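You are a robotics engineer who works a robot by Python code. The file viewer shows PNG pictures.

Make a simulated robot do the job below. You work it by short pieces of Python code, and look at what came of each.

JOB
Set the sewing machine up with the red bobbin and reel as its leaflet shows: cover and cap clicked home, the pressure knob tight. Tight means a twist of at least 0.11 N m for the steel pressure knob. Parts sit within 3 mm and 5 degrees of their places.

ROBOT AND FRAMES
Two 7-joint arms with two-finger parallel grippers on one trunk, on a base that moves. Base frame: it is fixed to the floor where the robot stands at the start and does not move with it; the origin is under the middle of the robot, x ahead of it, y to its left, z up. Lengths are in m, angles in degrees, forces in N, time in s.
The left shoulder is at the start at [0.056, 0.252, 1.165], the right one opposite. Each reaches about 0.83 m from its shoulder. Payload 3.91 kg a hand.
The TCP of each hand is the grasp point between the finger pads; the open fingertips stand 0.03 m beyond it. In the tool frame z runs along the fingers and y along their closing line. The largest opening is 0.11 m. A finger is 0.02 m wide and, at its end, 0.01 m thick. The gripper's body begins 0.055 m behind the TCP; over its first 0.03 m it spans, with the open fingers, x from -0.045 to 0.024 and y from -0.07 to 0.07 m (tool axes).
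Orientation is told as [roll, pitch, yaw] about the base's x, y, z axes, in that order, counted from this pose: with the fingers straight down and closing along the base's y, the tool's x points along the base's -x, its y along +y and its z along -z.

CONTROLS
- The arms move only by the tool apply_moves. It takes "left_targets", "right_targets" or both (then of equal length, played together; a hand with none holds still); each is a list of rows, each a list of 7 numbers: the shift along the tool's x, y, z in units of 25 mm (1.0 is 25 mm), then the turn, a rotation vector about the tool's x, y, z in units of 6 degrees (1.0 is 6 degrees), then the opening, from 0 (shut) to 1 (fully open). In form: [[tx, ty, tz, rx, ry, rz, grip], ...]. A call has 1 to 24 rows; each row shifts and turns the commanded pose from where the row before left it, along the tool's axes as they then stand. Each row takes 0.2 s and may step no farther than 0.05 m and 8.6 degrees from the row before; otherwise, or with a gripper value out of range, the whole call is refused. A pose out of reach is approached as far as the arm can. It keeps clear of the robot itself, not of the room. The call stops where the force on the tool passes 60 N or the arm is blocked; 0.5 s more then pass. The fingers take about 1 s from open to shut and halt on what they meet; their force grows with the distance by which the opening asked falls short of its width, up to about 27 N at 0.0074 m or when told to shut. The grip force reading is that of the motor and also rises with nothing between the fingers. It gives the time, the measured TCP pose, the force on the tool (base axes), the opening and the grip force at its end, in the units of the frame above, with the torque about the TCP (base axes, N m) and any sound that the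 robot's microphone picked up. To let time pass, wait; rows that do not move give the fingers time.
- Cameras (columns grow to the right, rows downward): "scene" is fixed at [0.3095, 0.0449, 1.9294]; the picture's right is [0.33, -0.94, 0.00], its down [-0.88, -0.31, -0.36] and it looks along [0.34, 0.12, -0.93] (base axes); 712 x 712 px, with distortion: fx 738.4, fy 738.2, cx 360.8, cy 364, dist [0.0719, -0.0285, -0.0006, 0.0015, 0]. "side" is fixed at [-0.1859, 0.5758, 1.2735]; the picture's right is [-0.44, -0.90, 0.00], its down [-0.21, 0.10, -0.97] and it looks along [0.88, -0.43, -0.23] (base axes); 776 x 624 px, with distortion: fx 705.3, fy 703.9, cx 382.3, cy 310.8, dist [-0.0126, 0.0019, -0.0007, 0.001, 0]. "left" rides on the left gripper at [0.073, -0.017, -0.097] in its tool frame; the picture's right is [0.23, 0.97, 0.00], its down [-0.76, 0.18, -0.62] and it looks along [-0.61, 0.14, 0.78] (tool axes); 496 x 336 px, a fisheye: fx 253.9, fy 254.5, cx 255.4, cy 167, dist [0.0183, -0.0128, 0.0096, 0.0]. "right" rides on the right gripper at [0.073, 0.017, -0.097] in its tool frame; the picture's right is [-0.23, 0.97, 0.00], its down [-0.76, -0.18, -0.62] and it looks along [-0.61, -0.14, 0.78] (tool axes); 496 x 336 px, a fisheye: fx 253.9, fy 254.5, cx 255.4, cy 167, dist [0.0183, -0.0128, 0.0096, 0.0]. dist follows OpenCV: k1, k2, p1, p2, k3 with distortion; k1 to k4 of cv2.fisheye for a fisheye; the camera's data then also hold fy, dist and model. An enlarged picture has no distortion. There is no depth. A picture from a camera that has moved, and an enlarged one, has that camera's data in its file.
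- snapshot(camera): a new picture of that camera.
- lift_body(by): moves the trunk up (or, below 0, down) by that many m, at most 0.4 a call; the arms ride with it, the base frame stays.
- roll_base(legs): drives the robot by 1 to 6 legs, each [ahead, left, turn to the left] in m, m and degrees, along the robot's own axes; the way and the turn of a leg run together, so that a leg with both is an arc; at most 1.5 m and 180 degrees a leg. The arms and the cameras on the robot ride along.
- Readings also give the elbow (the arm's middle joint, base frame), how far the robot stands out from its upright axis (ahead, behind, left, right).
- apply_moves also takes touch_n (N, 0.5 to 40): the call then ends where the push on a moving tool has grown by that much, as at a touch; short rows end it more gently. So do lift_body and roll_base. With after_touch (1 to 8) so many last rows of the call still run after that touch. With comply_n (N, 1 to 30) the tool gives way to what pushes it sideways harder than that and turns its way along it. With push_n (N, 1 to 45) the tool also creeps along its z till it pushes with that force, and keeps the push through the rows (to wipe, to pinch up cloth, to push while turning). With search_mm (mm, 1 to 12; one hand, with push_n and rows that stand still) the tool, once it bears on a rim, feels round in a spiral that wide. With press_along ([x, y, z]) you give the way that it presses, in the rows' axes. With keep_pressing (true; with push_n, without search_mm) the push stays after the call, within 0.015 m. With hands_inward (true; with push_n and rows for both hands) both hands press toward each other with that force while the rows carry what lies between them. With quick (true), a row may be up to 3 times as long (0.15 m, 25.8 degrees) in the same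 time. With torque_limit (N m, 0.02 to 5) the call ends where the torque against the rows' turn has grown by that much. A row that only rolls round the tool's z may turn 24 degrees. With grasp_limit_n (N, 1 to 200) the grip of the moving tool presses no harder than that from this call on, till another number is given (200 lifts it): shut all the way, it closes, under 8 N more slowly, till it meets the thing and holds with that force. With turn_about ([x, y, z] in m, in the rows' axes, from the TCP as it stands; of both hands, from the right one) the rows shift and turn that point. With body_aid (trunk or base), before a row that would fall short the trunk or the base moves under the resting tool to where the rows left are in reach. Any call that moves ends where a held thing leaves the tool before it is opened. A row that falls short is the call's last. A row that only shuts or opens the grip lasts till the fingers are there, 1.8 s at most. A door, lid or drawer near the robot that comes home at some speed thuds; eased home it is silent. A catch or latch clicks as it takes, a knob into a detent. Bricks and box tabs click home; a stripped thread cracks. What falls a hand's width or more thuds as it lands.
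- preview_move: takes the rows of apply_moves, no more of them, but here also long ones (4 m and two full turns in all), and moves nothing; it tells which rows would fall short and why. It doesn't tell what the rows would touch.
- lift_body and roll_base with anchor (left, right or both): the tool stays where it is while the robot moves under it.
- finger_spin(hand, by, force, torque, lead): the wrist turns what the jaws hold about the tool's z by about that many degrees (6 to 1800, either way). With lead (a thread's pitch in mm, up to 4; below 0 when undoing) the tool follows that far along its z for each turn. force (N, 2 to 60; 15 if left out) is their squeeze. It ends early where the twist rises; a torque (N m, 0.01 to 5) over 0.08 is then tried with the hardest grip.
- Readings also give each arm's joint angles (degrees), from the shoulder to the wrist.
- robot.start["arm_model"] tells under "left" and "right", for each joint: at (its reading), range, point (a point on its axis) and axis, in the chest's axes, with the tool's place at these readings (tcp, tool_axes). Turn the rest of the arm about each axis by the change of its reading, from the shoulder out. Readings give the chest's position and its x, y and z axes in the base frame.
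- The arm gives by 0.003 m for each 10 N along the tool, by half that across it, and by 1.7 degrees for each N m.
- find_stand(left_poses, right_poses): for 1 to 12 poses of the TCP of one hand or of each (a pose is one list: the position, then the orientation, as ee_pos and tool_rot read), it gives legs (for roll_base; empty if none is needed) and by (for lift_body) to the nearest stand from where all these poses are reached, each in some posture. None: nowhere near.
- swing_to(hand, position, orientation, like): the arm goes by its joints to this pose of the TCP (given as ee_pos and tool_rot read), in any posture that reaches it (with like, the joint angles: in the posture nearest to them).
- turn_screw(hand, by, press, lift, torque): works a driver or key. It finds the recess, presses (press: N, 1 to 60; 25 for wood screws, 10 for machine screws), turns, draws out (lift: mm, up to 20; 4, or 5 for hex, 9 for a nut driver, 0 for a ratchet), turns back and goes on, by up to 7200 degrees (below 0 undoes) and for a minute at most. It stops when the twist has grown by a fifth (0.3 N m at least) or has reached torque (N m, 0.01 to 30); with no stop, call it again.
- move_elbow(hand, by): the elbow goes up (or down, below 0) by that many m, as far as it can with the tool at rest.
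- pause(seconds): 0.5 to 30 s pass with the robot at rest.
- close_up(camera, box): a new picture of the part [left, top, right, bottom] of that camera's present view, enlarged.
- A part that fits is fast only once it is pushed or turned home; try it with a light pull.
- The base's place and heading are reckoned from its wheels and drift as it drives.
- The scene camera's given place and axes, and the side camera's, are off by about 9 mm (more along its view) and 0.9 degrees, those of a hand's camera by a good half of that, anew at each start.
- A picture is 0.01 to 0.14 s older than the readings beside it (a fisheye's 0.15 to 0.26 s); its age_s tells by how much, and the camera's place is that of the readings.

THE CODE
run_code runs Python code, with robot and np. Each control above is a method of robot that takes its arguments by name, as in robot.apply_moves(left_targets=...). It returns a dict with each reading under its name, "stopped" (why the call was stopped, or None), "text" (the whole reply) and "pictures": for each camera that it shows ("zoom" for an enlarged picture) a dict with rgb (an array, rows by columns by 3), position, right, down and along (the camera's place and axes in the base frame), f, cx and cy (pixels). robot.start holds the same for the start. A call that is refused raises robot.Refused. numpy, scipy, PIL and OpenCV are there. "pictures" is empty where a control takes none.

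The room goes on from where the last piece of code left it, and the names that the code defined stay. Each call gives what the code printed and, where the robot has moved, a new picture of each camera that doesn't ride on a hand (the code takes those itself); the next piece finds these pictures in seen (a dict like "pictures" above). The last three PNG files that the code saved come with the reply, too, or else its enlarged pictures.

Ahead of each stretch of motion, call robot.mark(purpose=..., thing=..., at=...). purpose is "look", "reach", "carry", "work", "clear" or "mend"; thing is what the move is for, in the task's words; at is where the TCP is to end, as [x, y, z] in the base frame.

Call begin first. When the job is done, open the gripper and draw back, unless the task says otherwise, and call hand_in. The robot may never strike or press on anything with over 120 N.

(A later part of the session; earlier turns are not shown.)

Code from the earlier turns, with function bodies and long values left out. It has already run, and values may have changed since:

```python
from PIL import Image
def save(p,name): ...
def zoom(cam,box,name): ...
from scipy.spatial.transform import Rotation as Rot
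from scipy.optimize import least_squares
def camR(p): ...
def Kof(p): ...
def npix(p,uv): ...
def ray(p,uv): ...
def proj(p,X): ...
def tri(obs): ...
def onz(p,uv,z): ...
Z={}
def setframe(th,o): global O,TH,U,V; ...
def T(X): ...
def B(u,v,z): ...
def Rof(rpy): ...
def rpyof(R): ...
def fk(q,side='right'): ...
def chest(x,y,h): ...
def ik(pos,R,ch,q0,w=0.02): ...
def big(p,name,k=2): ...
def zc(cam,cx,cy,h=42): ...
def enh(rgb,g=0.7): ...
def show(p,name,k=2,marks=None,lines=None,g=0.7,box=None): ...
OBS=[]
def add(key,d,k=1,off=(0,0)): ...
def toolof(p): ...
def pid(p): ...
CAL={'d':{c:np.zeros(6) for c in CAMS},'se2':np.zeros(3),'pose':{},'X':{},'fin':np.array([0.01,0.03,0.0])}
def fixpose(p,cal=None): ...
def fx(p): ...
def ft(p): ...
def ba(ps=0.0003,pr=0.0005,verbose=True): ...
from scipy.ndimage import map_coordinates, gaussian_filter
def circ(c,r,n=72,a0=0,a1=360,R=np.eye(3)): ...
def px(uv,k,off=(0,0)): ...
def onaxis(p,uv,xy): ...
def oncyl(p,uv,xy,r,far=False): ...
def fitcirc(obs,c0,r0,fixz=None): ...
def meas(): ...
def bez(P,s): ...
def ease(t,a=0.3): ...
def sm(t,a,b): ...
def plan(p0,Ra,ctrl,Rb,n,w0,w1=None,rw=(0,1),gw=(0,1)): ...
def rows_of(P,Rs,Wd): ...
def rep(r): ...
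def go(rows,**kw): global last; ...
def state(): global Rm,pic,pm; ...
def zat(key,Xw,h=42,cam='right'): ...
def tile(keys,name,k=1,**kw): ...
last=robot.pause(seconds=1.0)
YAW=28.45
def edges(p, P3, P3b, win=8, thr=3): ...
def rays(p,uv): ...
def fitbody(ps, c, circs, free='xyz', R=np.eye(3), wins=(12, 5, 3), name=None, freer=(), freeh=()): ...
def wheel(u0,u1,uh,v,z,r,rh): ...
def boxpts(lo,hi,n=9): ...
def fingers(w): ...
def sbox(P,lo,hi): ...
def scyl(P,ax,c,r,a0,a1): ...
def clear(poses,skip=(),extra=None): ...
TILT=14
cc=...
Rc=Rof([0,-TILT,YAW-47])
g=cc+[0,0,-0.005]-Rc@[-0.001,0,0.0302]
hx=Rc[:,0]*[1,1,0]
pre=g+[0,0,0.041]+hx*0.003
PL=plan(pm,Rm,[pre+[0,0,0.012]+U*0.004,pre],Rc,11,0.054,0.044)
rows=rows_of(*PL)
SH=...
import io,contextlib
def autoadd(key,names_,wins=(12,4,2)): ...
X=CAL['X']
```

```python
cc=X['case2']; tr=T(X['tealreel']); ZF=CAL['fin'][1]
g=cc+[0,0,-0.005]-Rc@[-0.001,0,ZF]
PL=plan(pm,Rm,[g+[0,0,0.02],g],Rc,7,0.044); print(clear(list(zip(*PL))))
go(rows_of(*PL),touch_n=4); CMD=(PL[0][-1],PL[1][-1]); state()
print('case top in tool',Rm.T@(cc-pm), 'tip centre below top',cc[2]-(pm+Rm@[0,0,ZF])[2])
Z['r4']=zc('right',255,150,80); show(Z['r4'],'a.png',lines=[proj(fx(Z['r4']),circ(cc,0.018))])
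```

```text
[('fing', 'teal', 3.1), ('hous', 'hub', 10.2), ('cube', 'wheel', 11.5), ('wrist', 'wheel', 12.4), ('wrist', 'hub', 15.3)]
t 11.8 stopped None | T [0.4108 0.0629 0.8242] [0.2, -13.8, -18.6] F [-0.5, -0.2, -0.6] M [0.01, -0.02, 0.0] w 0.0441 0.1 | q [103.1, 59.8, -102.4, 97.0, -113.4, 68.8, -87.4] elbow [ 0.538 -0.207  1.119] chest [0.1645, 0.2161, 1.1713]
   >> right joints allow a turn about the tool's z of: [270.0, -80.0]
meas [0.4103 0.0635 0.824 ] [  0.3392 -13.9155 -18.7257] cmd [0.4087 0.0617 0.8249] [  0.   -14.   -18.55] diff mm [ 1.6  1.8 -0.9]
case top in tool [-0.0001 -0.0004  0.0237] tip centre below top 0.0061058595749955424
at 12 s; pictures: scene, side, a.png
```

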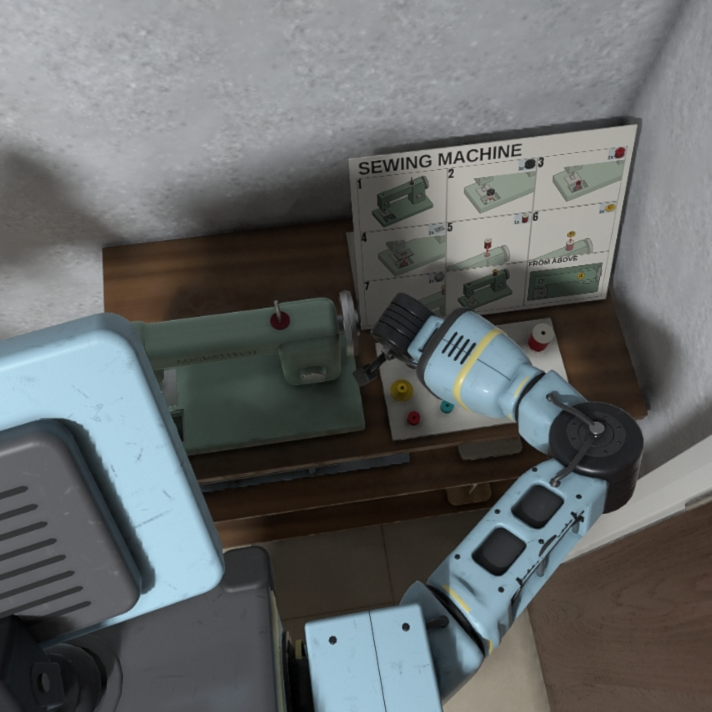

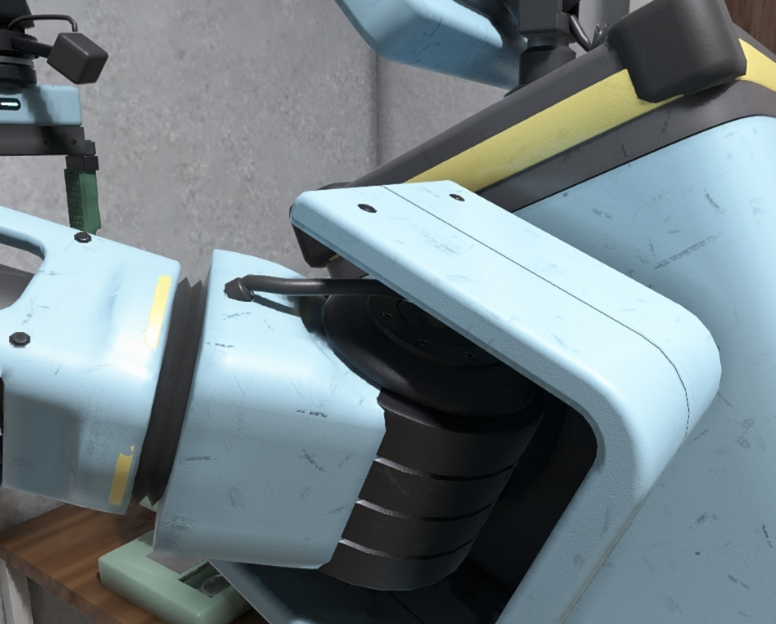

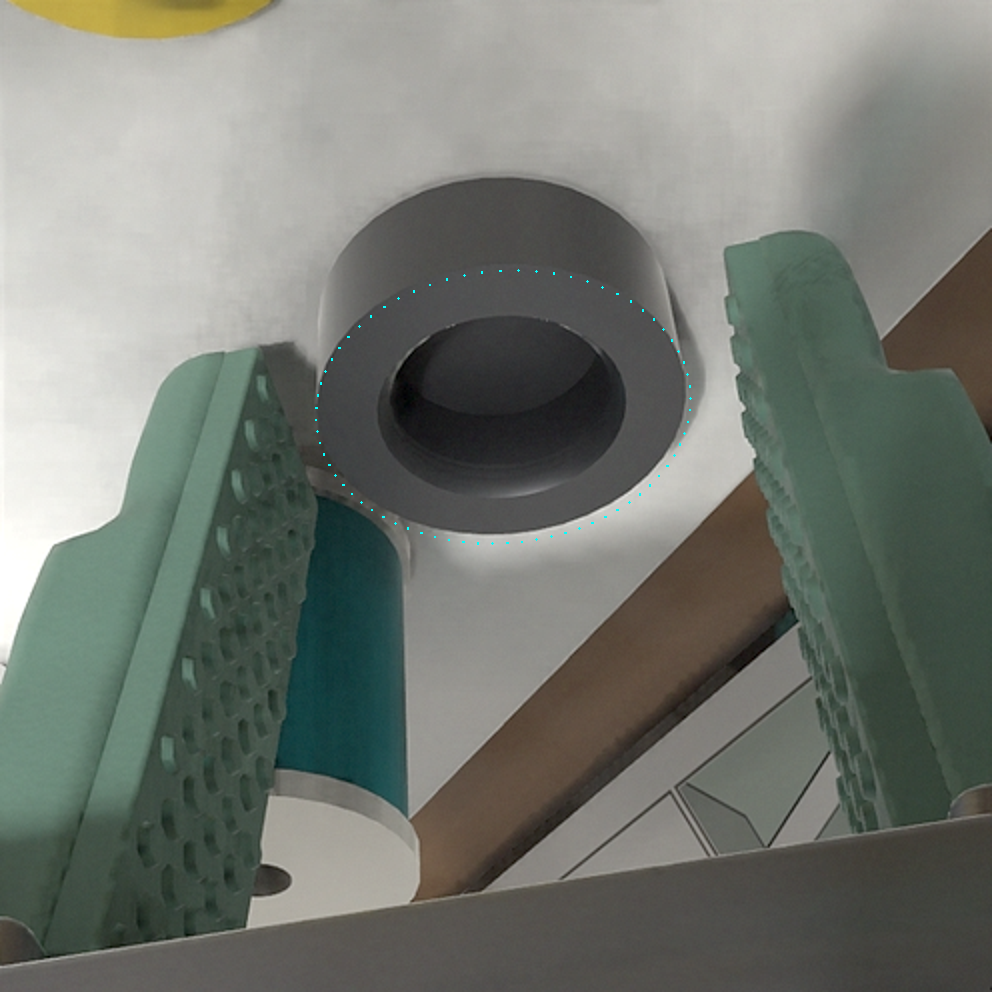

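```python
go([[0,0,0,0,0,0,0]],grasp_limit_n=18); state()
Z['r4']=zc('right',255,135,42); p=fx(Z['r4'])
c,R,q=fitbody(p,cc,[(0,0.018,120,240),(0,0.01215,-100,100),(-0.013,0.018,-60,60),(0,0.018,-60,60)],free='xyz',wins=(14,5,2),name='a.png'); print(T(c),T(cc))
held=(Rm.T@(c-pm),Rm.T@R); print(held[0])
HELD=np.vstack([circ(held[0]+held[1][:,2]*d,0.018,24,R=held[1]) for d in (0,-0.013)])
Rw0=Rot.from_euler('z',YAW-rpyof(Rm)[2],degrees=True).as_matrix()@Rm
wc=np.mean([X[k] for k in ['FL','FR','BL','BR']],0)
hov=wc+[0,0,0.013+0.012]-Rw0@held[0]
PL=plan(pm,Rm,[pm+[0,0,0.06],B(0.43,-0.02,0.90),B(0.43,-0.12,0.885),B(0.25,-0.05,0.885),B(0.05,-0.04,0.895),hov+[0,0,0.035],hov+[0,0,0.03],hov],Rw0,22,0.036,rw=(0.12,0.55))
print(T(PL[0])); print(clear(list(zip(*plan(pm,Rm,[pm+[0,0,0.06],B(0.43,-0.02,0.90),B(0.43,-0.12,0.885),B(0.25,-0.05,0.885),B(0.05,-0.04,0.895),hov+[0,0,0.035],hov+[0,0,0.03],hov],Rw0,80,0.036,rw=(0.12,0.55)))),extra=HELD))
print(np.linalg.norm(np.array(rows_of(*PL))[:,3:6],axis=1).max()*6)
```

```text
t 12.7 stopped None | T [0.411  0.063  0.8243] [0.1, -13.7, -18.6] F [-0.1, -0.1, 2.2] M [-0.02, -0.03, 0.02] w 0.0343 15.5 | q [103.1, 59.7, -102.3, 96.7, -113.1, 69.0, -87.7] elbow [ 0.54  -0.204  1.124] chest [0.1644, 0.2161, 1.1713]
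   >> right joints allow a turn about the tool's z of: [270.0, -80.0]
meas [0.4103 0.0632 0.8231] [  0.0957 -13.7495 -18.647 ] cmd [0.4087 0.0617 0.8249] [  0.   -14.   -18.55] diff mm [ 1.6  1.5 -1.8]
  fit n 116 med mm 0.051 circs [(0.0, 18.0), (0.0, 12.15), (-13.0, 18.0), (0.0, 18.0)]
[0.4151 0.0678 0.8001] [0.4147 0.0673 0.801 ]
[-0.0009  0.0001  0.024 ]
[[ 0.4103  0.0632  0.8231]
 [ 0.4103  0.0631  0.8258]
 [ 0.4106  0.062   0.8336]
 [ 0.4115  0.057   0.8457]
 [ 0.413   0.0447  0.8594]
 [ 0.4125  0.0244  0.8716]
 [ 0.4044 -0.0018  0.8806]
 [ 0.382  -0.0264  0.8857]
 [ 0.3506 -0.041   0.8878]
 [ 0.3164 -0.048   0.8887]
 [ 0.2817 -0.0505  0.8893]
 [ 0.2468 -0.0503  0.8898]
 [ 0.212  -0.048   0.8903]
 [ 0.1773 -0.0444  0.8907]
 [ 0.1427 -0.0396  0.8911]
 [ 0.1083 -0.0338  0.8914]
 [ 0.075  -0.0274  0.8913]
 [ 0.0466 -0.021   0.8906]
 [ 0.0237 -0.0151  0.8885]
 [ 0.0068 -0.0099  0.8833]
 [ 0.0006 -0.0074  0.8725]
 [ 0.0002 -0.0072  0.8646]
 [ 0.0002 -0.0072  0.862 ]]
[('fing', 'teal', 2.0), ('bulge', 'dial', 6.7), ('held', 'teal', 7.8), ('cube', 'wheel', 13.5), ('wrist', 'wheel', 14.3)]
6.638049504831594
at 13 s; pictures: scene, side, a.png
```

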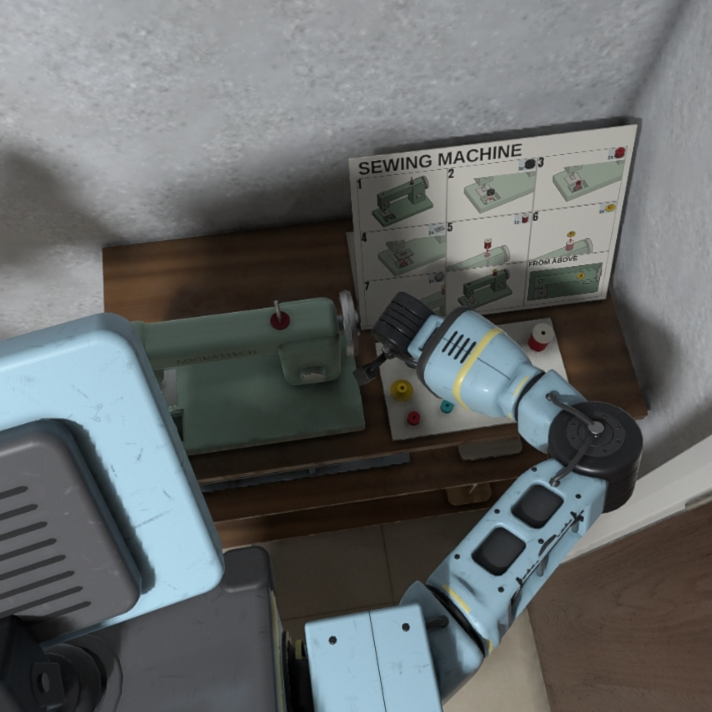

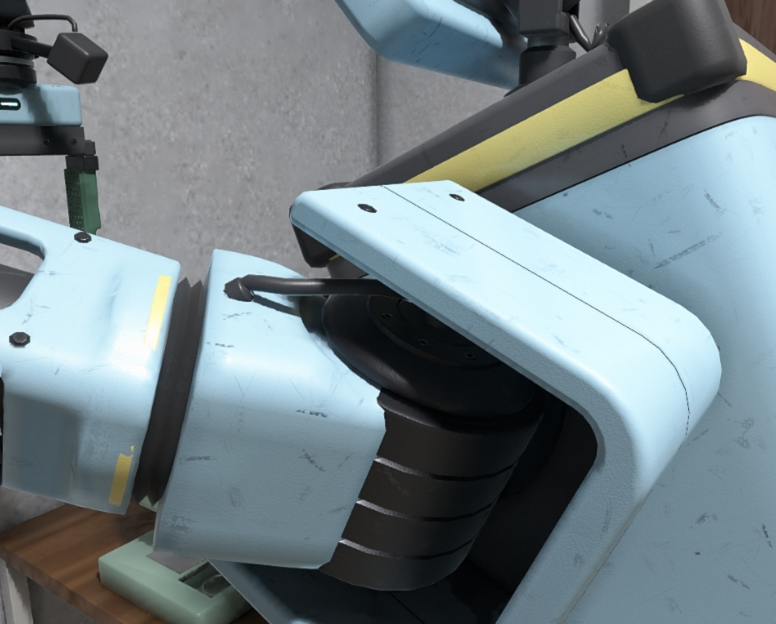

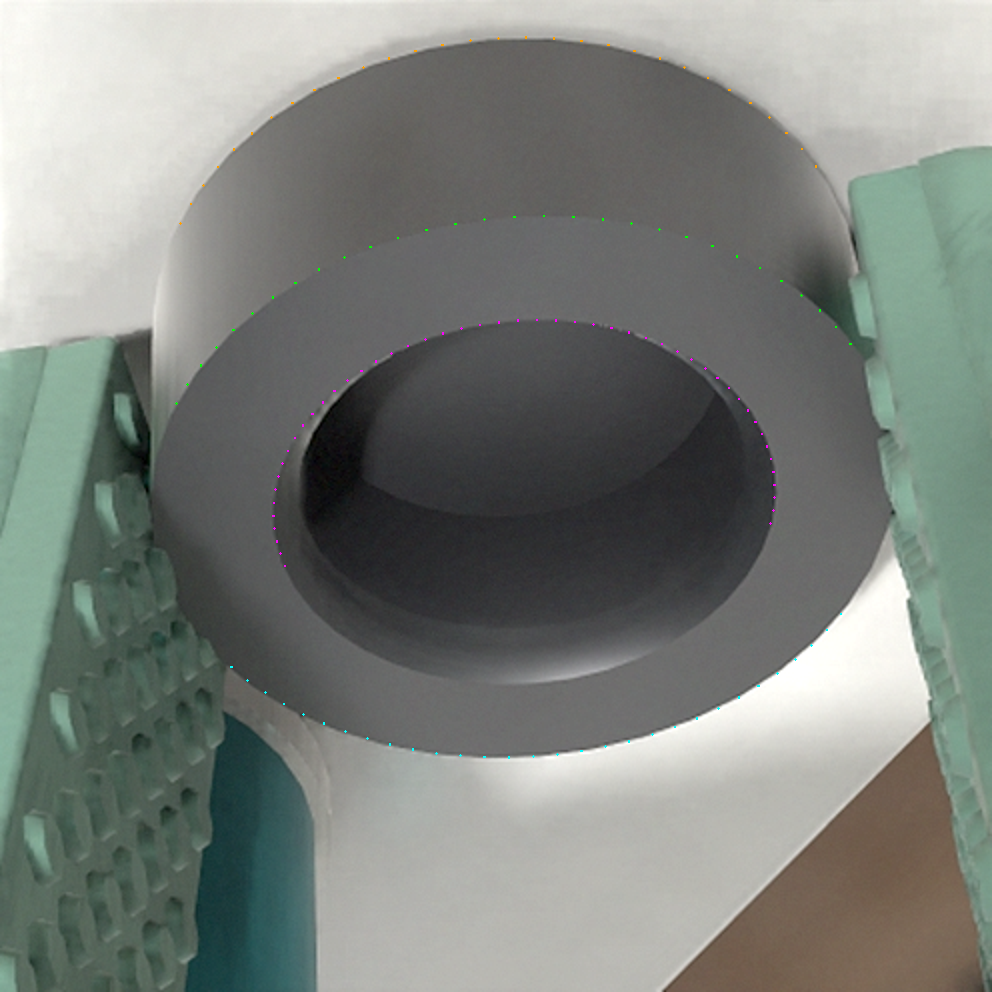

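```python
zat('r4_cap',X['cap']); zat('r4_tb',X['tealbob']); zat('r4_rb',X['redbob'])
autoadd('r4_cap',['cap'],(16,6,2)); autoadd('r4_tb',['tealbob'],(16,6,2)); autoadd('r4_rb',['redbob'],(16,6,2))
ba(ps=0.0005,verbose=False)
for p_ in CAL['pose']: print(p_[:4],(CAL['pose'][p_][:3]*1e3).round(2),np.degrees(CAL['pose'][p_][3:]).round(3))
print(CAL['d']['right'],CAL['fin']); X=CAL['X']
p,R,_=fk(last['right_joint angles']); A=np.array(last['chest axes']).T; print(T(last['chest position']+A@p),rpyof(A@R))
```

```text
r4_cap cap [272.8 281.8] [ 0. -0.  0.] [7.92, 3.32]   fit n 177 med mm 0.005 c
r4_tb tealbob [295.5 269.7] [0.2 0.9 0. ] [10.16, 2.9]   fit n 177 med mm 0.003 c
r4_rb redbob [306.1 265.2] [0.6 0.5 0. ] [10.14, 2.91]   fit n 179 med mm 0.015 c
('left', np.float64(0.3124), np.float64(0.5451), np.float64(1.3179)) [ 0.09 -0.14 -0.07] [-0.001 -0.002 -0.004]
('left', np.float64(0.3284), np.float64(0.2121), np.float64(1.3174)) [-0.03  0.1   0.03] [ 0.003 -0.     0.002]
('right', np.float64(0.3441), np.float64(-0.0935), np.float64(1.3612)) [ 0.03 -0.11 -0.04] [-0.012 -0.003 -0.   ]
('right', np.float64(0.477), np.float64(0.2857), np.float64(1.3607)) [-0.29 -0.04  0.18] [ 0.008  0.008 -0.015]
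('right', np.float64(0.6795), np.float64(0.0603), np.float64(0.952)) [-0.09  0.   -0.04] [-0.002  0.001  0.005]
('right', np.float64(0.6857), np.float64(0.1501), np.float64(0.9414)) [ 0.45 -0.06 -0.65] [ 0.004 -0.001  0.009]
('right', np.float64(0.6932), np.float64(0.1473), np.float64(0.9002)) [-0.14  0.27  0.56] [-0.001  0.001 -0.001]
[-0.0011  0.0027  0.0017  0.0086  0.0016 -0.0018] [0.01   0.0299 0.001 ]
[0.4104 0.0629 0.8228] [  0.1365 -13.6785 -18.5931]
at 13 s; pictures: 091_zoom.png, 092_zoom.png, 093_zoom.png
```

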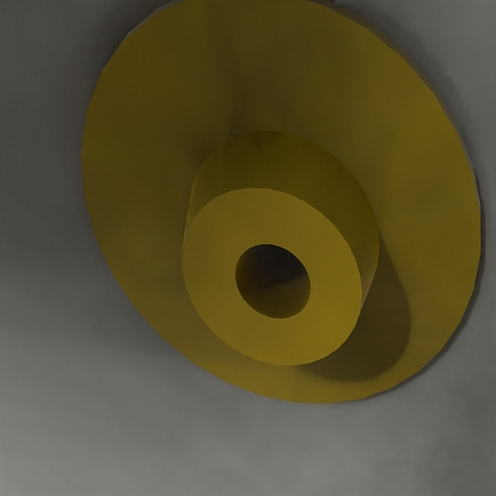

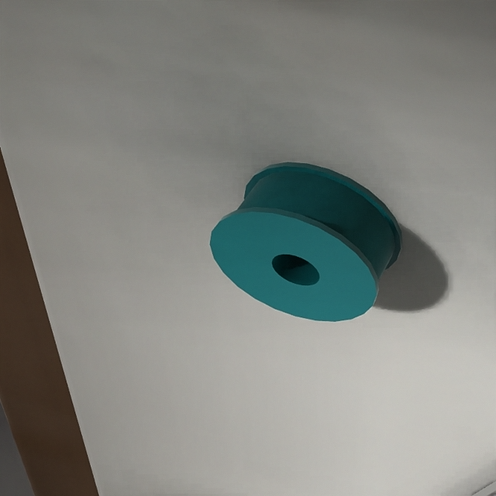

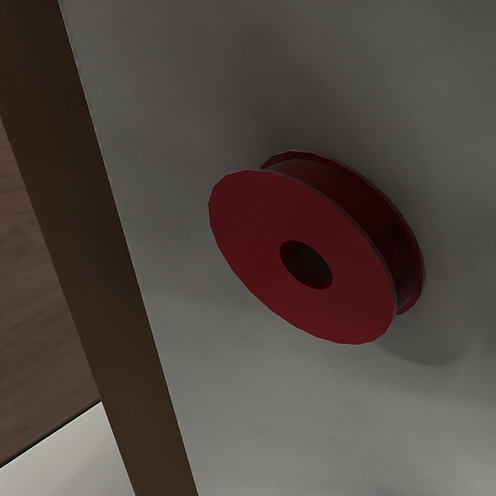

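```python
hov=wc+[0,0,0.013+0.010]-Rw0@held[0]-V*0.002
ctrl=[pm+[0,0,0.055]+hx*0.005,B(0.42,-0.02,0.90),B(0.43,-0.12,0.885),B(0.22,-0.06,0.885),B(0.02,-0.06,0.89),hov+[0,0,0.03]-V*0.02,hov+[0,0,0.02]-V*0.002,hov]
print(clear(list(zip(*plan(pm,Rm,ctrl,Rw0,80,0.036,rw=(0.17,0.6)))),extra=HELD))
PL=plan(pm,Rm,ctrl,Rw0,22,0,rw=(0.17,0.6))
robot.mark(purpose='carry',thing='bobbin case',at=[float(v) for v in wc+[0,0,-0.008]-Rw0@held[0]])
go(rows_of(*PL)+[[0]*7]); CMD=(PL[0][-1],PL[1][-1]); state()
Z['r5']=zc('right',255,95,95); p=fx(Z['r5'])
show(Z['r5'],'a.png',marks=proj(p,[X[k] for k in ['FL','FR','BL','BR']]),lines=[proj(p,circ(wc+[0,0,-0.016],0.0225))])
zat('sd5',wc,h=52,cam='side'); show(Z['sd5'],'b.png',k=1)
zat('l5',wc+[0,0,0.04],cam='left'); show(Z['l5'],'c.png')
```

```text
[('fing', 'teal', 2.0), ('bulge', 'dial', 8.7), ('held', 'teal', 9.8), ('cube', 'wheel', 13.9), ('wrist', 'wheel', 14.3)]
t 17.5 stopped None | T [-0.0015 -0.0111  0.8617] [0.0, -13.9, 28.5] F [0.7, 0.8, -0.2] M [-0.02, -0.03, 0.04] w 0.0343 15.9 | q [103.9, 11.9, -99.8, 101.7, -116.2, 81.4, -85.3] elbow [ 0.304 -0.071  1.103] chest [0.1644, 0.2161, 1.1716]
   >> right joints allow a turn about the tool's z of: [290.0, -90.0]
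meas [-0.0001 -0.0099  0.8596] [  0.0715 -13.9166  28.4397] cmd [ 0.0002 -0.0092  0.86  ] [  0.0957 -13.7495  28.45  ] diff mm [-0.3 -0.7 -0.4]
at 18 s; pictures: scene, side, a.png, b.png, c.png
```

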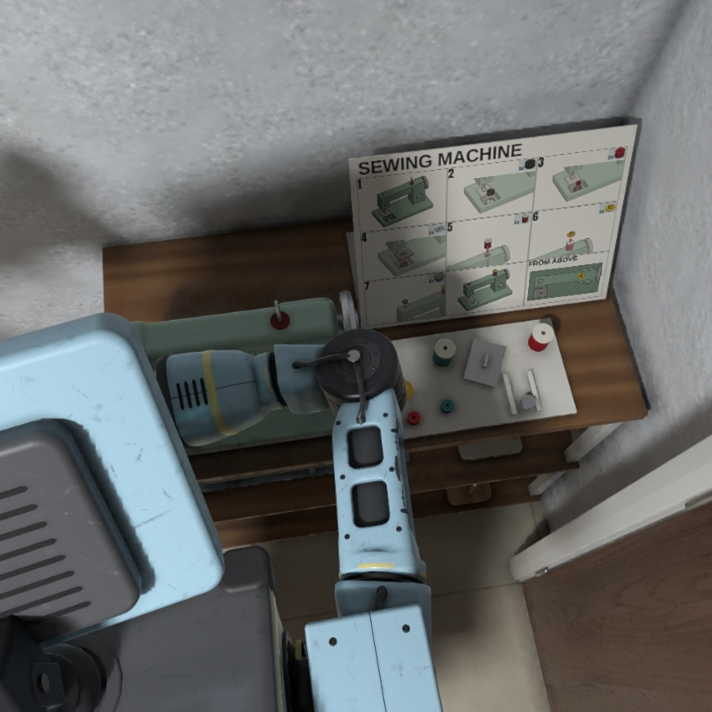

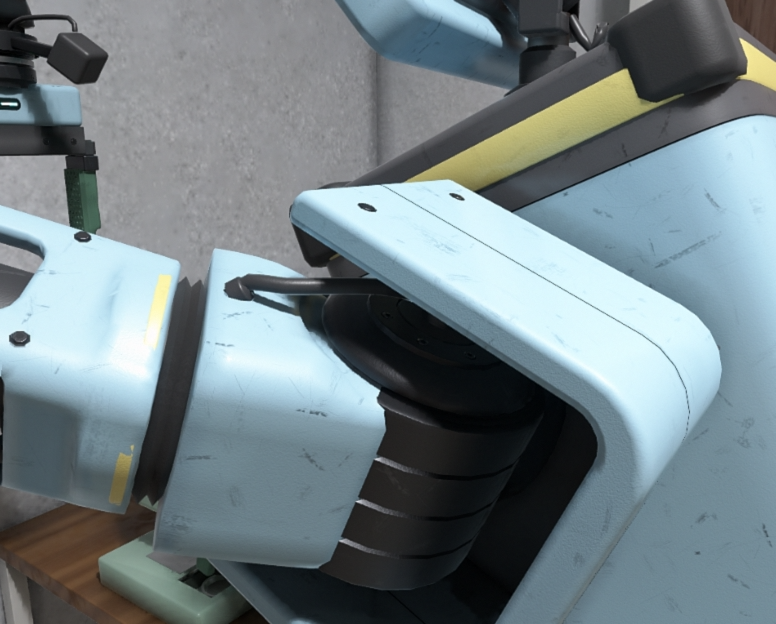

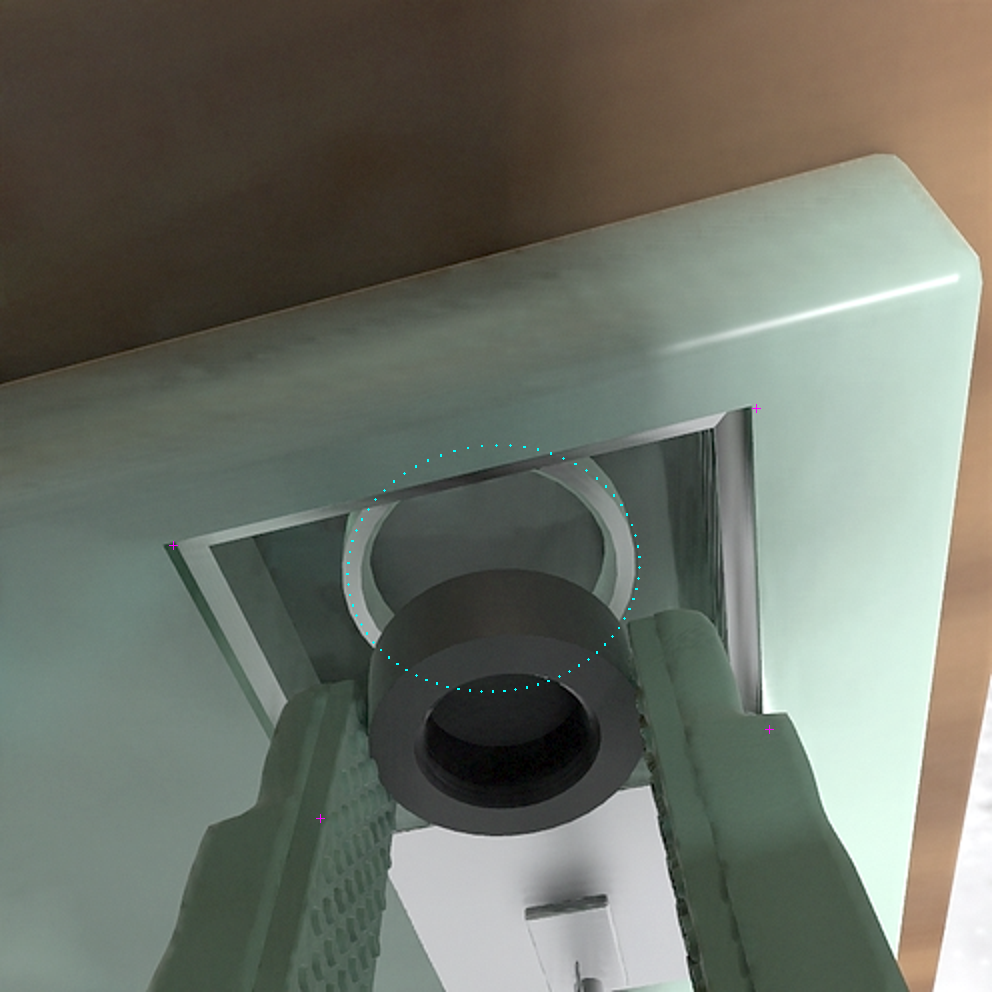

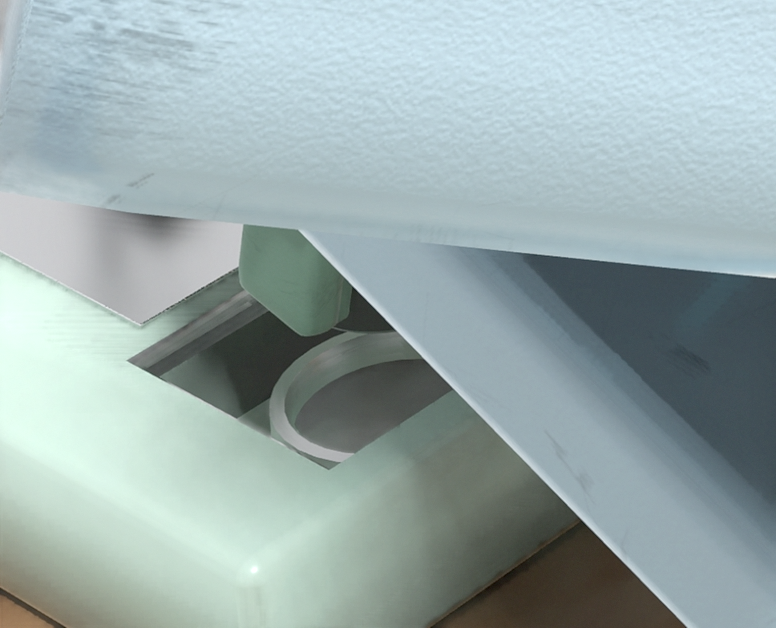

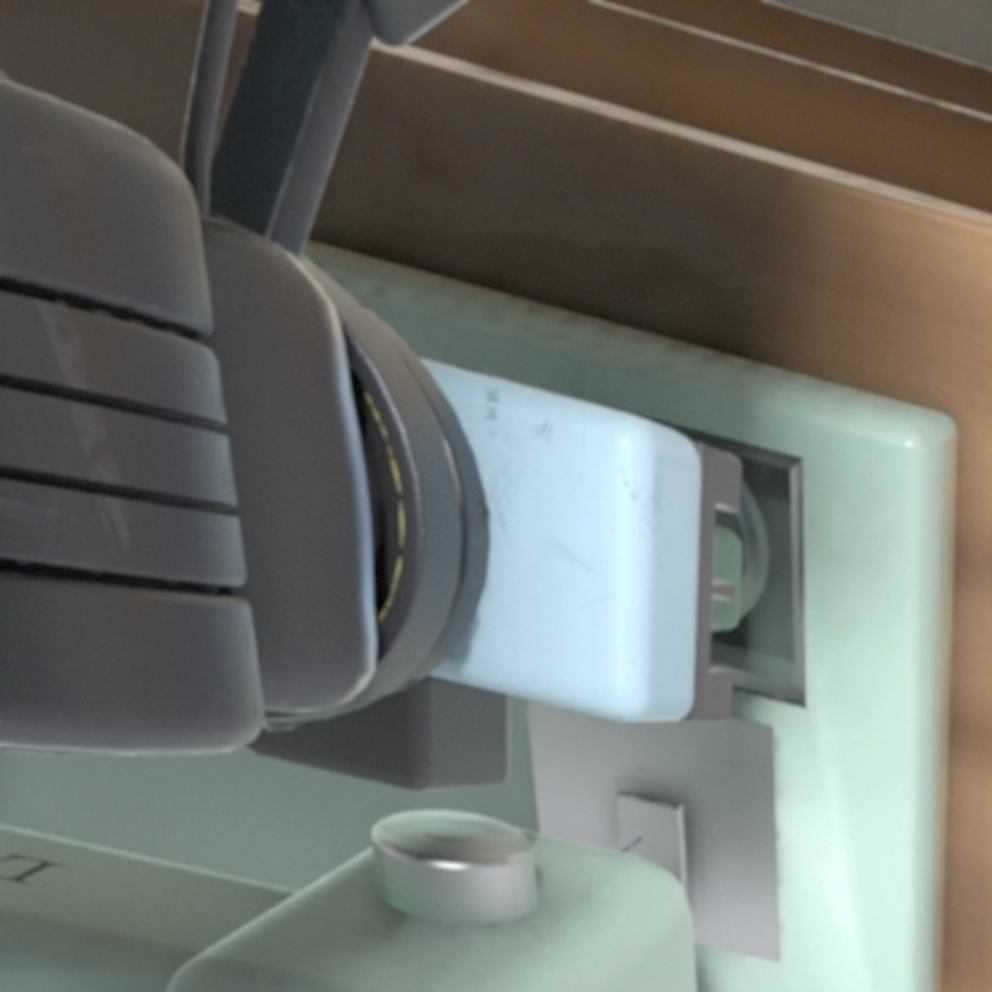

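```python
zat('r5_FL',X['FL']+U*0.012+V*0.012); zat('r5_FR',X['FR']-U*0.012+V*0.012); zat('r5_np',B(0,0.06,wc[2])); Z['r5_case']=zc('right',255,135,42); zat('r5_ring',wc-[0,0,0.016])
def fitlines(ps,lines,x0,wins=(10,4,2),name=None,prior=None):
    # lines(x) -> list of Nx3 point curves; fit parameters x (mm, deg) to edges, residuals in pixels
    x=np.array(x0,float)
    for win in wins:
        E=[]
        for p in ps:
            for i,L in enumerate(lines(x)):
                if i in p.get('skip',()): continue
                for j in range(len(L)-1):
                    e=edges(p,L[j:j+1],L[j+1:j+2],win,thr=2)
                    if len(e):
                        t=np.diff(proj(p,L[j:j+2]),axis=0)[0]; n=np.array([t[1],-t[0]])/np.linalg.norm(t); E.append((id(p),i,j,e[0],n))
        def f(x):
            Ls=lines(x); PP={id(p):[proj(p,L) for L in Ls] for p in ps}
            r=[(PP[k][i][j]-e)@n for k,i,j,e,n in E]
            return np.r_[r,(x-x0)*(0.01 if prior is None else prior)]
        s=least_squares(f,x,loss='cauchy',f_scale=0.15*win); x=s.x
    print('  n',len(E),'med px',np.median(np.abs(s.fun)).round(2),'x',x.round(2))
    if name:
        ims=[np.array(show(p,None,k=1,lines=[proj(p,L) for L in lines(x)])) for p in ps]; h=max(i.shape[0] for i in ims)
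        Image.fromarray(np.hstack([np.pad(i,((0,h-i.shape[0]),(0,0),(0,0))) for i in ims])).save(name)
    return x
def prep(p):
    p=dict(p); p['_im']=np.stack([gaussian_filter(np.sqrt(p['rgb'][...,c].astype(float))*16,0.9) for c in range(3)]); return p
def seg(a,b,n=20): return np.linspace(a,b,n+2)[1:]
def wellmodel(x):
    du,dv,dz,dy,hu,hv,rz,ro,npv,nph,npb=x; Rz=Rot.from_euler('z',dy,degrees=True).as_matrix()
    f=lambda P: wc+(U*du+V*dv+np.array([0,0,dz]))*1e-3+(np.array(P)*1e-3)@np.array([U,V,[0,0,1]])@Rz.T
    return [f(seg([-hu,-hv,0],[hu,-hv,0],30)),f(seg([-hu,-hv,0],[-hu,hv,0])),f(seg([hu,-hv,0],[hu,hv,0])),f(seg([-hu,hv,0],[hu,hv,0],30)),f(circ([0,0,rz],ro,60)),f(seg([-nph,npv,0.5],[nph,npv,0.5],25)),f(seg([-nph,npv,0.5],[-nph,npb,0.5])),f(seg([nph,npv,0.5],[nph,npb,0.5])),f(seg([-nph,npb,0.5],[nph,npb,0.5]))]
xw=fitlines([prep(fx(Z[k])) for k in ['sd_well','r1_well','l1_well','l_well']],wellmodel,[0,0,0,0,37.85,27.75,-16,22.4,34.3,30,96],wins=(4,2),name='a.png')
ps=[prep(fx(Z[k])) for k in ['r5_FR','r5_ring','r5_FL','r5_np']]
x5=fitlines(ps,lambda x:wellmodel(np.r_[x,xw[4:]]),[1,-0.8,1,xw[3]],wins=(10,4,2),name='b.png')
c,R,q=fitbody(fx(Z['r5_case']),pm+Rm@held[0],[(0,0.018,120,240),(0,0.01215,-100,100),(-0.013,0.018,-60,60),(0,0.018,-60,60)],free='xyzab',wins=(8,4,2),name='c.png'); print(T(c),Rm.T@(c-pm),R[:,2],T(wc))
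```

```text
n 799 med px 0.27 x [ -0.12   0.06   0.13   0.15  38.07  28.02 -16.31  22.67  34.54  30.01  96.54]
  n 162 med px 0.23 x [ 0.76 -0.33  0.19 -0.05]
  fit n 114 med mm 0.026 circs [(0.0, 18.0), (0.0, 12.15), (-13.0, 18.0), (0.0, 18.0)]
[-0.0002 -0.0033  0.8367] [-0.0009  0.0001  0.0239] [-0.0053  0.0062  1.    ] [ 0.0001 -0.0006  0.8139]
at 18 s; pictures: b.png, c.png
```

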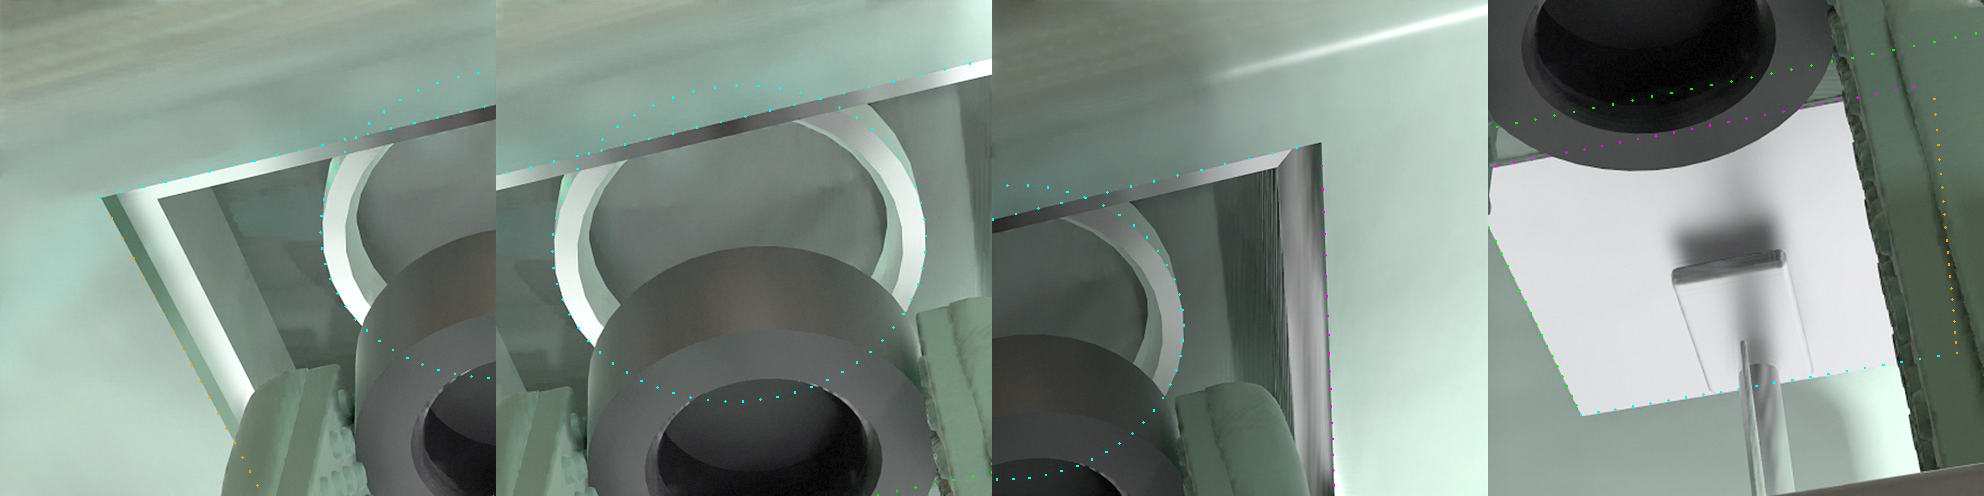

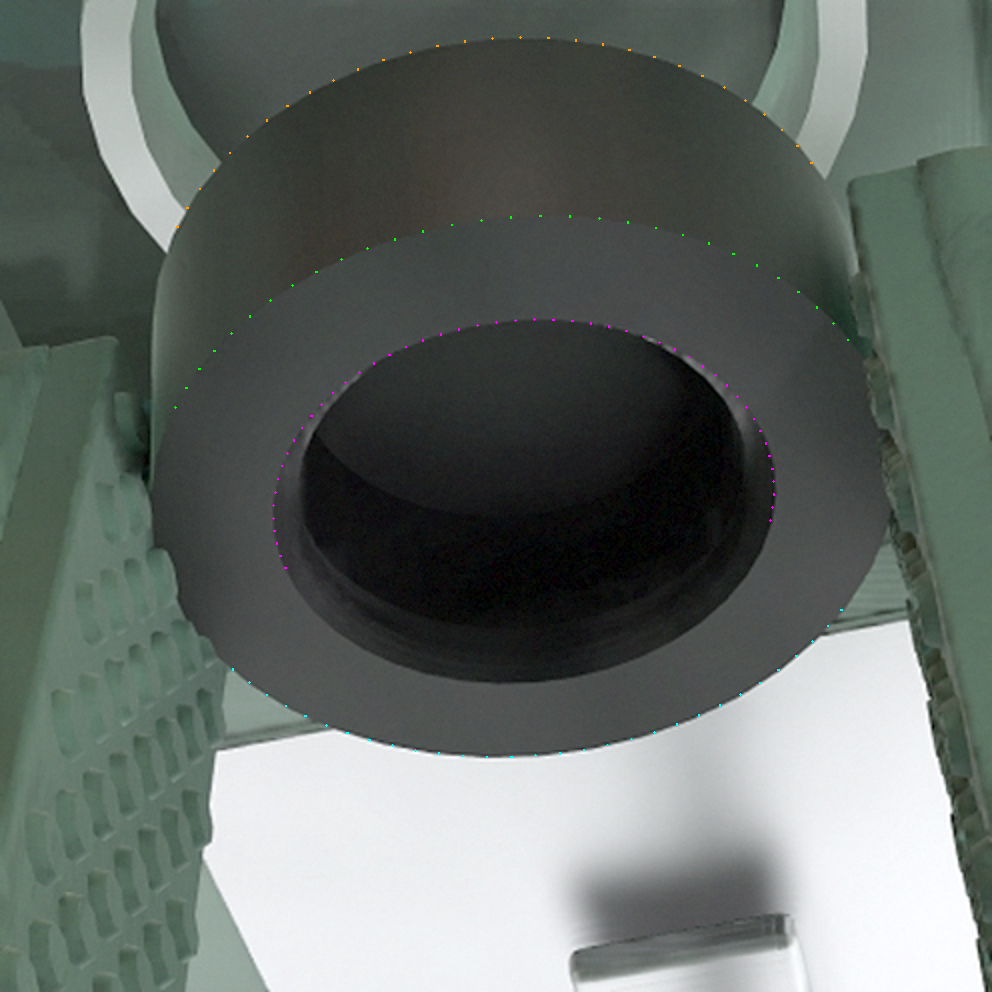

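```python
def shift(d,n,w,lat=(0,0.6),dR=None,w1=None,hold=0):
    # d = (du,dv,dz) in mm; the sideways part is done early
    t=np.linspace(0,1,n+1); P=pm+np.outer(sm(t,*lat),(U*d[0]+V*d[1])*1e-3)+np.outer(ease(t),[0,0,d[2]*1e-3])
    rv=np.zeros(3) if dR is None else Rot.from_matrix(dR).as_rotvec()
    rows=rows_of(P,[Rot.from_rotvec(rv*s).as_matrix()@Rm for s in sm(t,*lat)],np.full(n+1,w)); return rows+[[0]*6+[rows[-1][6]]]*hold
CASEM=[(0,0.018,120,240),(0,0.01215,-100,100),(-0.013,0.018,-60,60),(0,0.018,-60,60)]
def wellnow(name='a.png',x0=(0.7,-0.3,0.2,0)):
    zat('w_FL',X['FL']+U*0.012+V*0.012); zat('w_FR',X['FR']-U*0.012+V*0.012); zat('w_np',B(0,0.06,wc[2])); zat('w_ring',wc-[0,0,0.016])
    ps=[prep(fx(Z[k])) for k in ['w_FR','w_ring','w_FL','w_np']]
    x=fitlines(ps,lambda x:wellmodel(np.r_[x,xw[4:]]),x0,wins=(14,5,2),name=name); return T(wc)+x[:3]*1e-3,x[3]
go(shift((1.0,2.3,-23),6,0,hold=1),touch_n=4); state()
w,_=wellnow(); c=T(pm+Rm@held[0]); print('well',w,'case top',c,'need',((w-c)*1e3).round(2))
```

```text
t 19.1 stopped None | T [-0.0004 -0.0082  0.8379] [0.0, -13.9, 28.5] F [-0.6, -0.3, 0.8] M [0.01, 0.04, -0.01] w 0.0343 15.8 | q [102.0, 11.5, -101.3, 99.6, -118.2, 79.5, -85.7] elbow [ 0.301 -0.074  1.089] chest [0.1645, 0.2161, 1.1716]
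   >> right joints allow a turn about the tool's z of: [290.0, -90.0]
meas [ 0.0004 -0.0077  0.838 ] [  0.0352 -13.7436  28.3714] cmd [ 0.0002 -0.0092  0.86  ] [  0.0957 -13.7495  28.45  ] diff mm [  0.2   1.5 -21.9]
  n 151 med px 0.23 x [ 0.34 -0.3   0.94 -0.09]
well [ 0.0004 -0.0009  0.8148] case top [ 0.0003 -0.0011  0.815 ] need [ 0.12  0.23 -0.14]
at 19 s; pictures: scene, side, a.png
```

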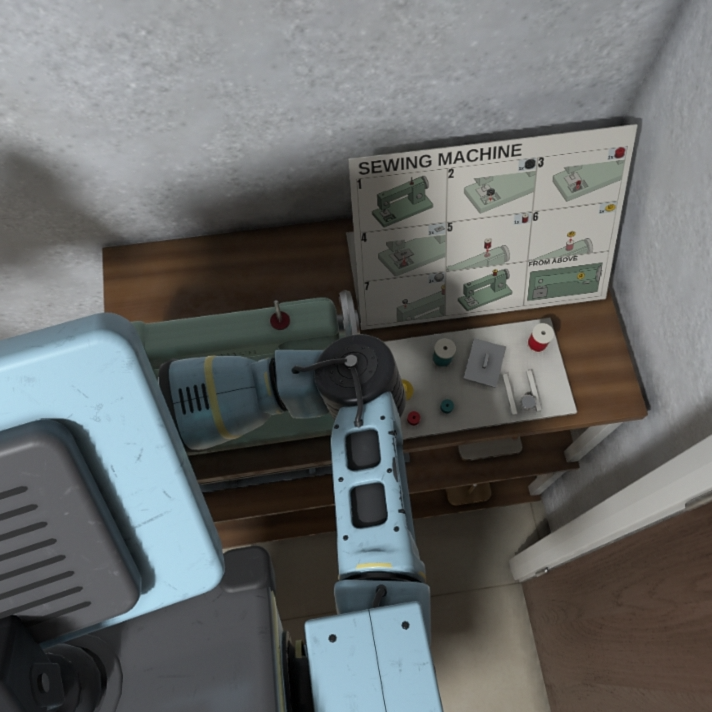

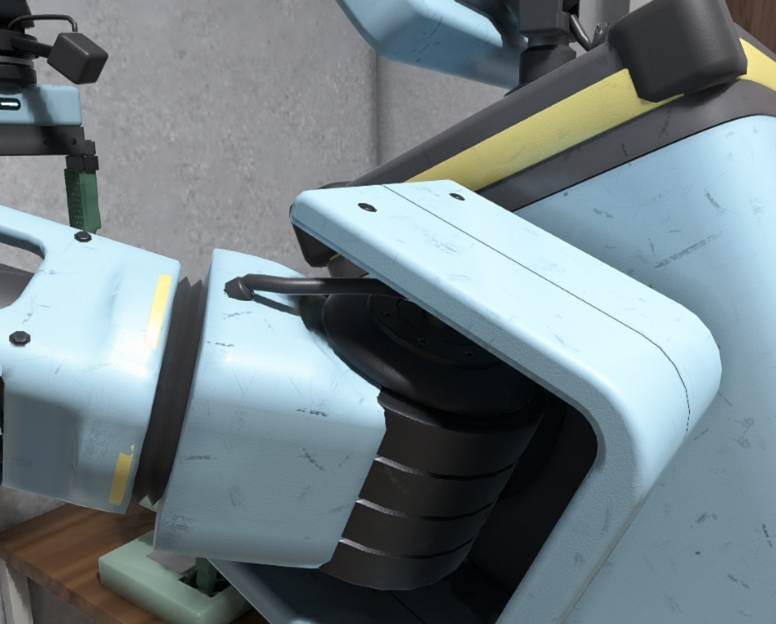

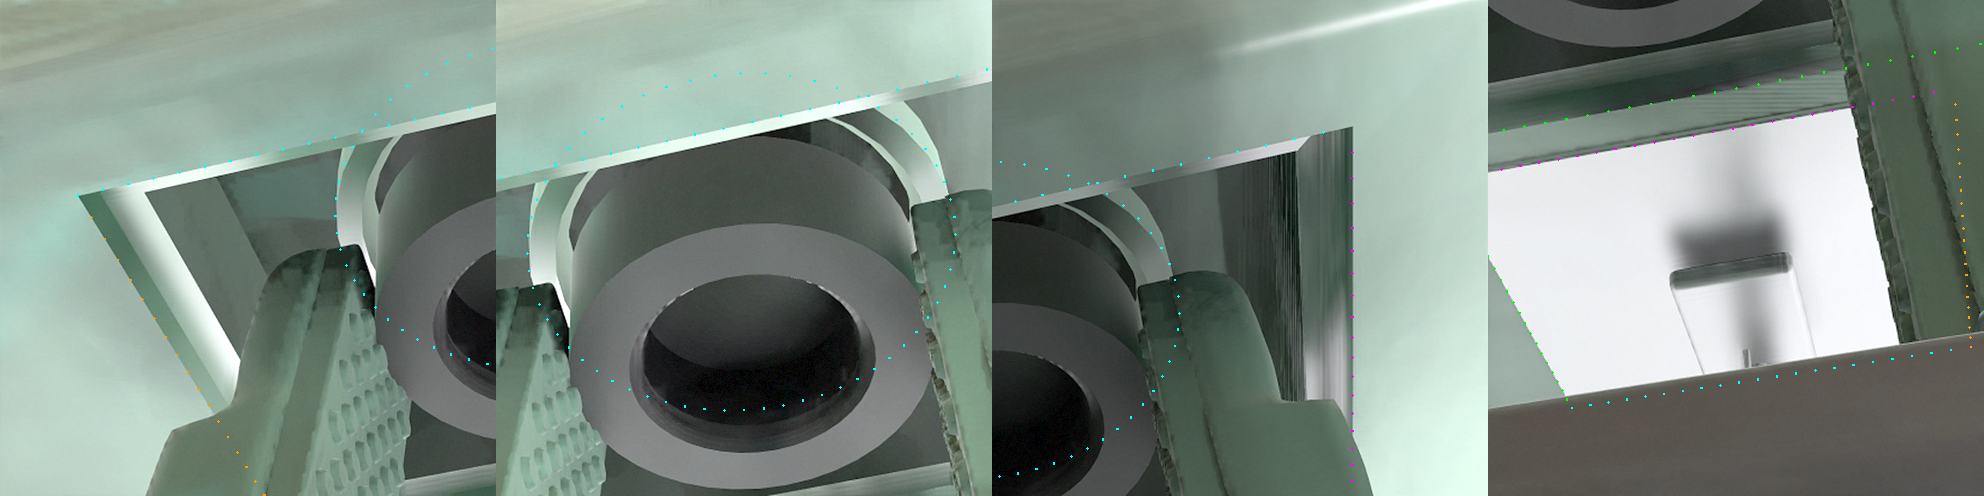

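```python
go(shift((0.1,0.2,-10),6,0),touch_n=3); state()
w,_=wellnow(); c=T(pm+Rm@held[0]); print('well',w,'case top',c,'need',((w-c)*1e3).round(2))
```

```text
t 20.8 stopped stopped in row 6 (right hand): the force on the tool changed by as much as was asked; the commanded pose now lies on the row's line, as far along as the tool got | T [ 0.0012 -0.0089  0.8338] [0.0, -13.9, 28.5] F [0.6, 1.1, 0.2] M [0.08, -0.03, 0.0] w 0.0343 16.3 | q [101.5, 11.4, -101.7, 99.3, -118.7, 79.0, -85.7] elbow [ 0.301 -0.073  1.086] chest [0.1644, 0.2161, 1.1716]
   >> right joints allow a turn about the tool's z of: [290.0, -90.0]
   >> stopped in row 6 (right hand): the force on the tool changed by as much as was asked; the commanded pose now lies on the row's line, as far along as the tool got
meas [ 0.0001 -0.0077  0.8323] [  0.0541 -13.8999  28.3782] cmd [ 0.0002 -0.0092  0.86  ] [  0.0957 -13.7495  28.45  ] diff mm [ -0.1   1.5 -27.7]
  n 132 med px 0.21 x [-0.11 -0.1   0.42 -0.07]
well [-0.     -0.0007  0.8143] case top [ 0.     -0.0011  0.8092] need [-0.04  0.38  5.08]
at 21 s; pictures: scene, side, a.png
```

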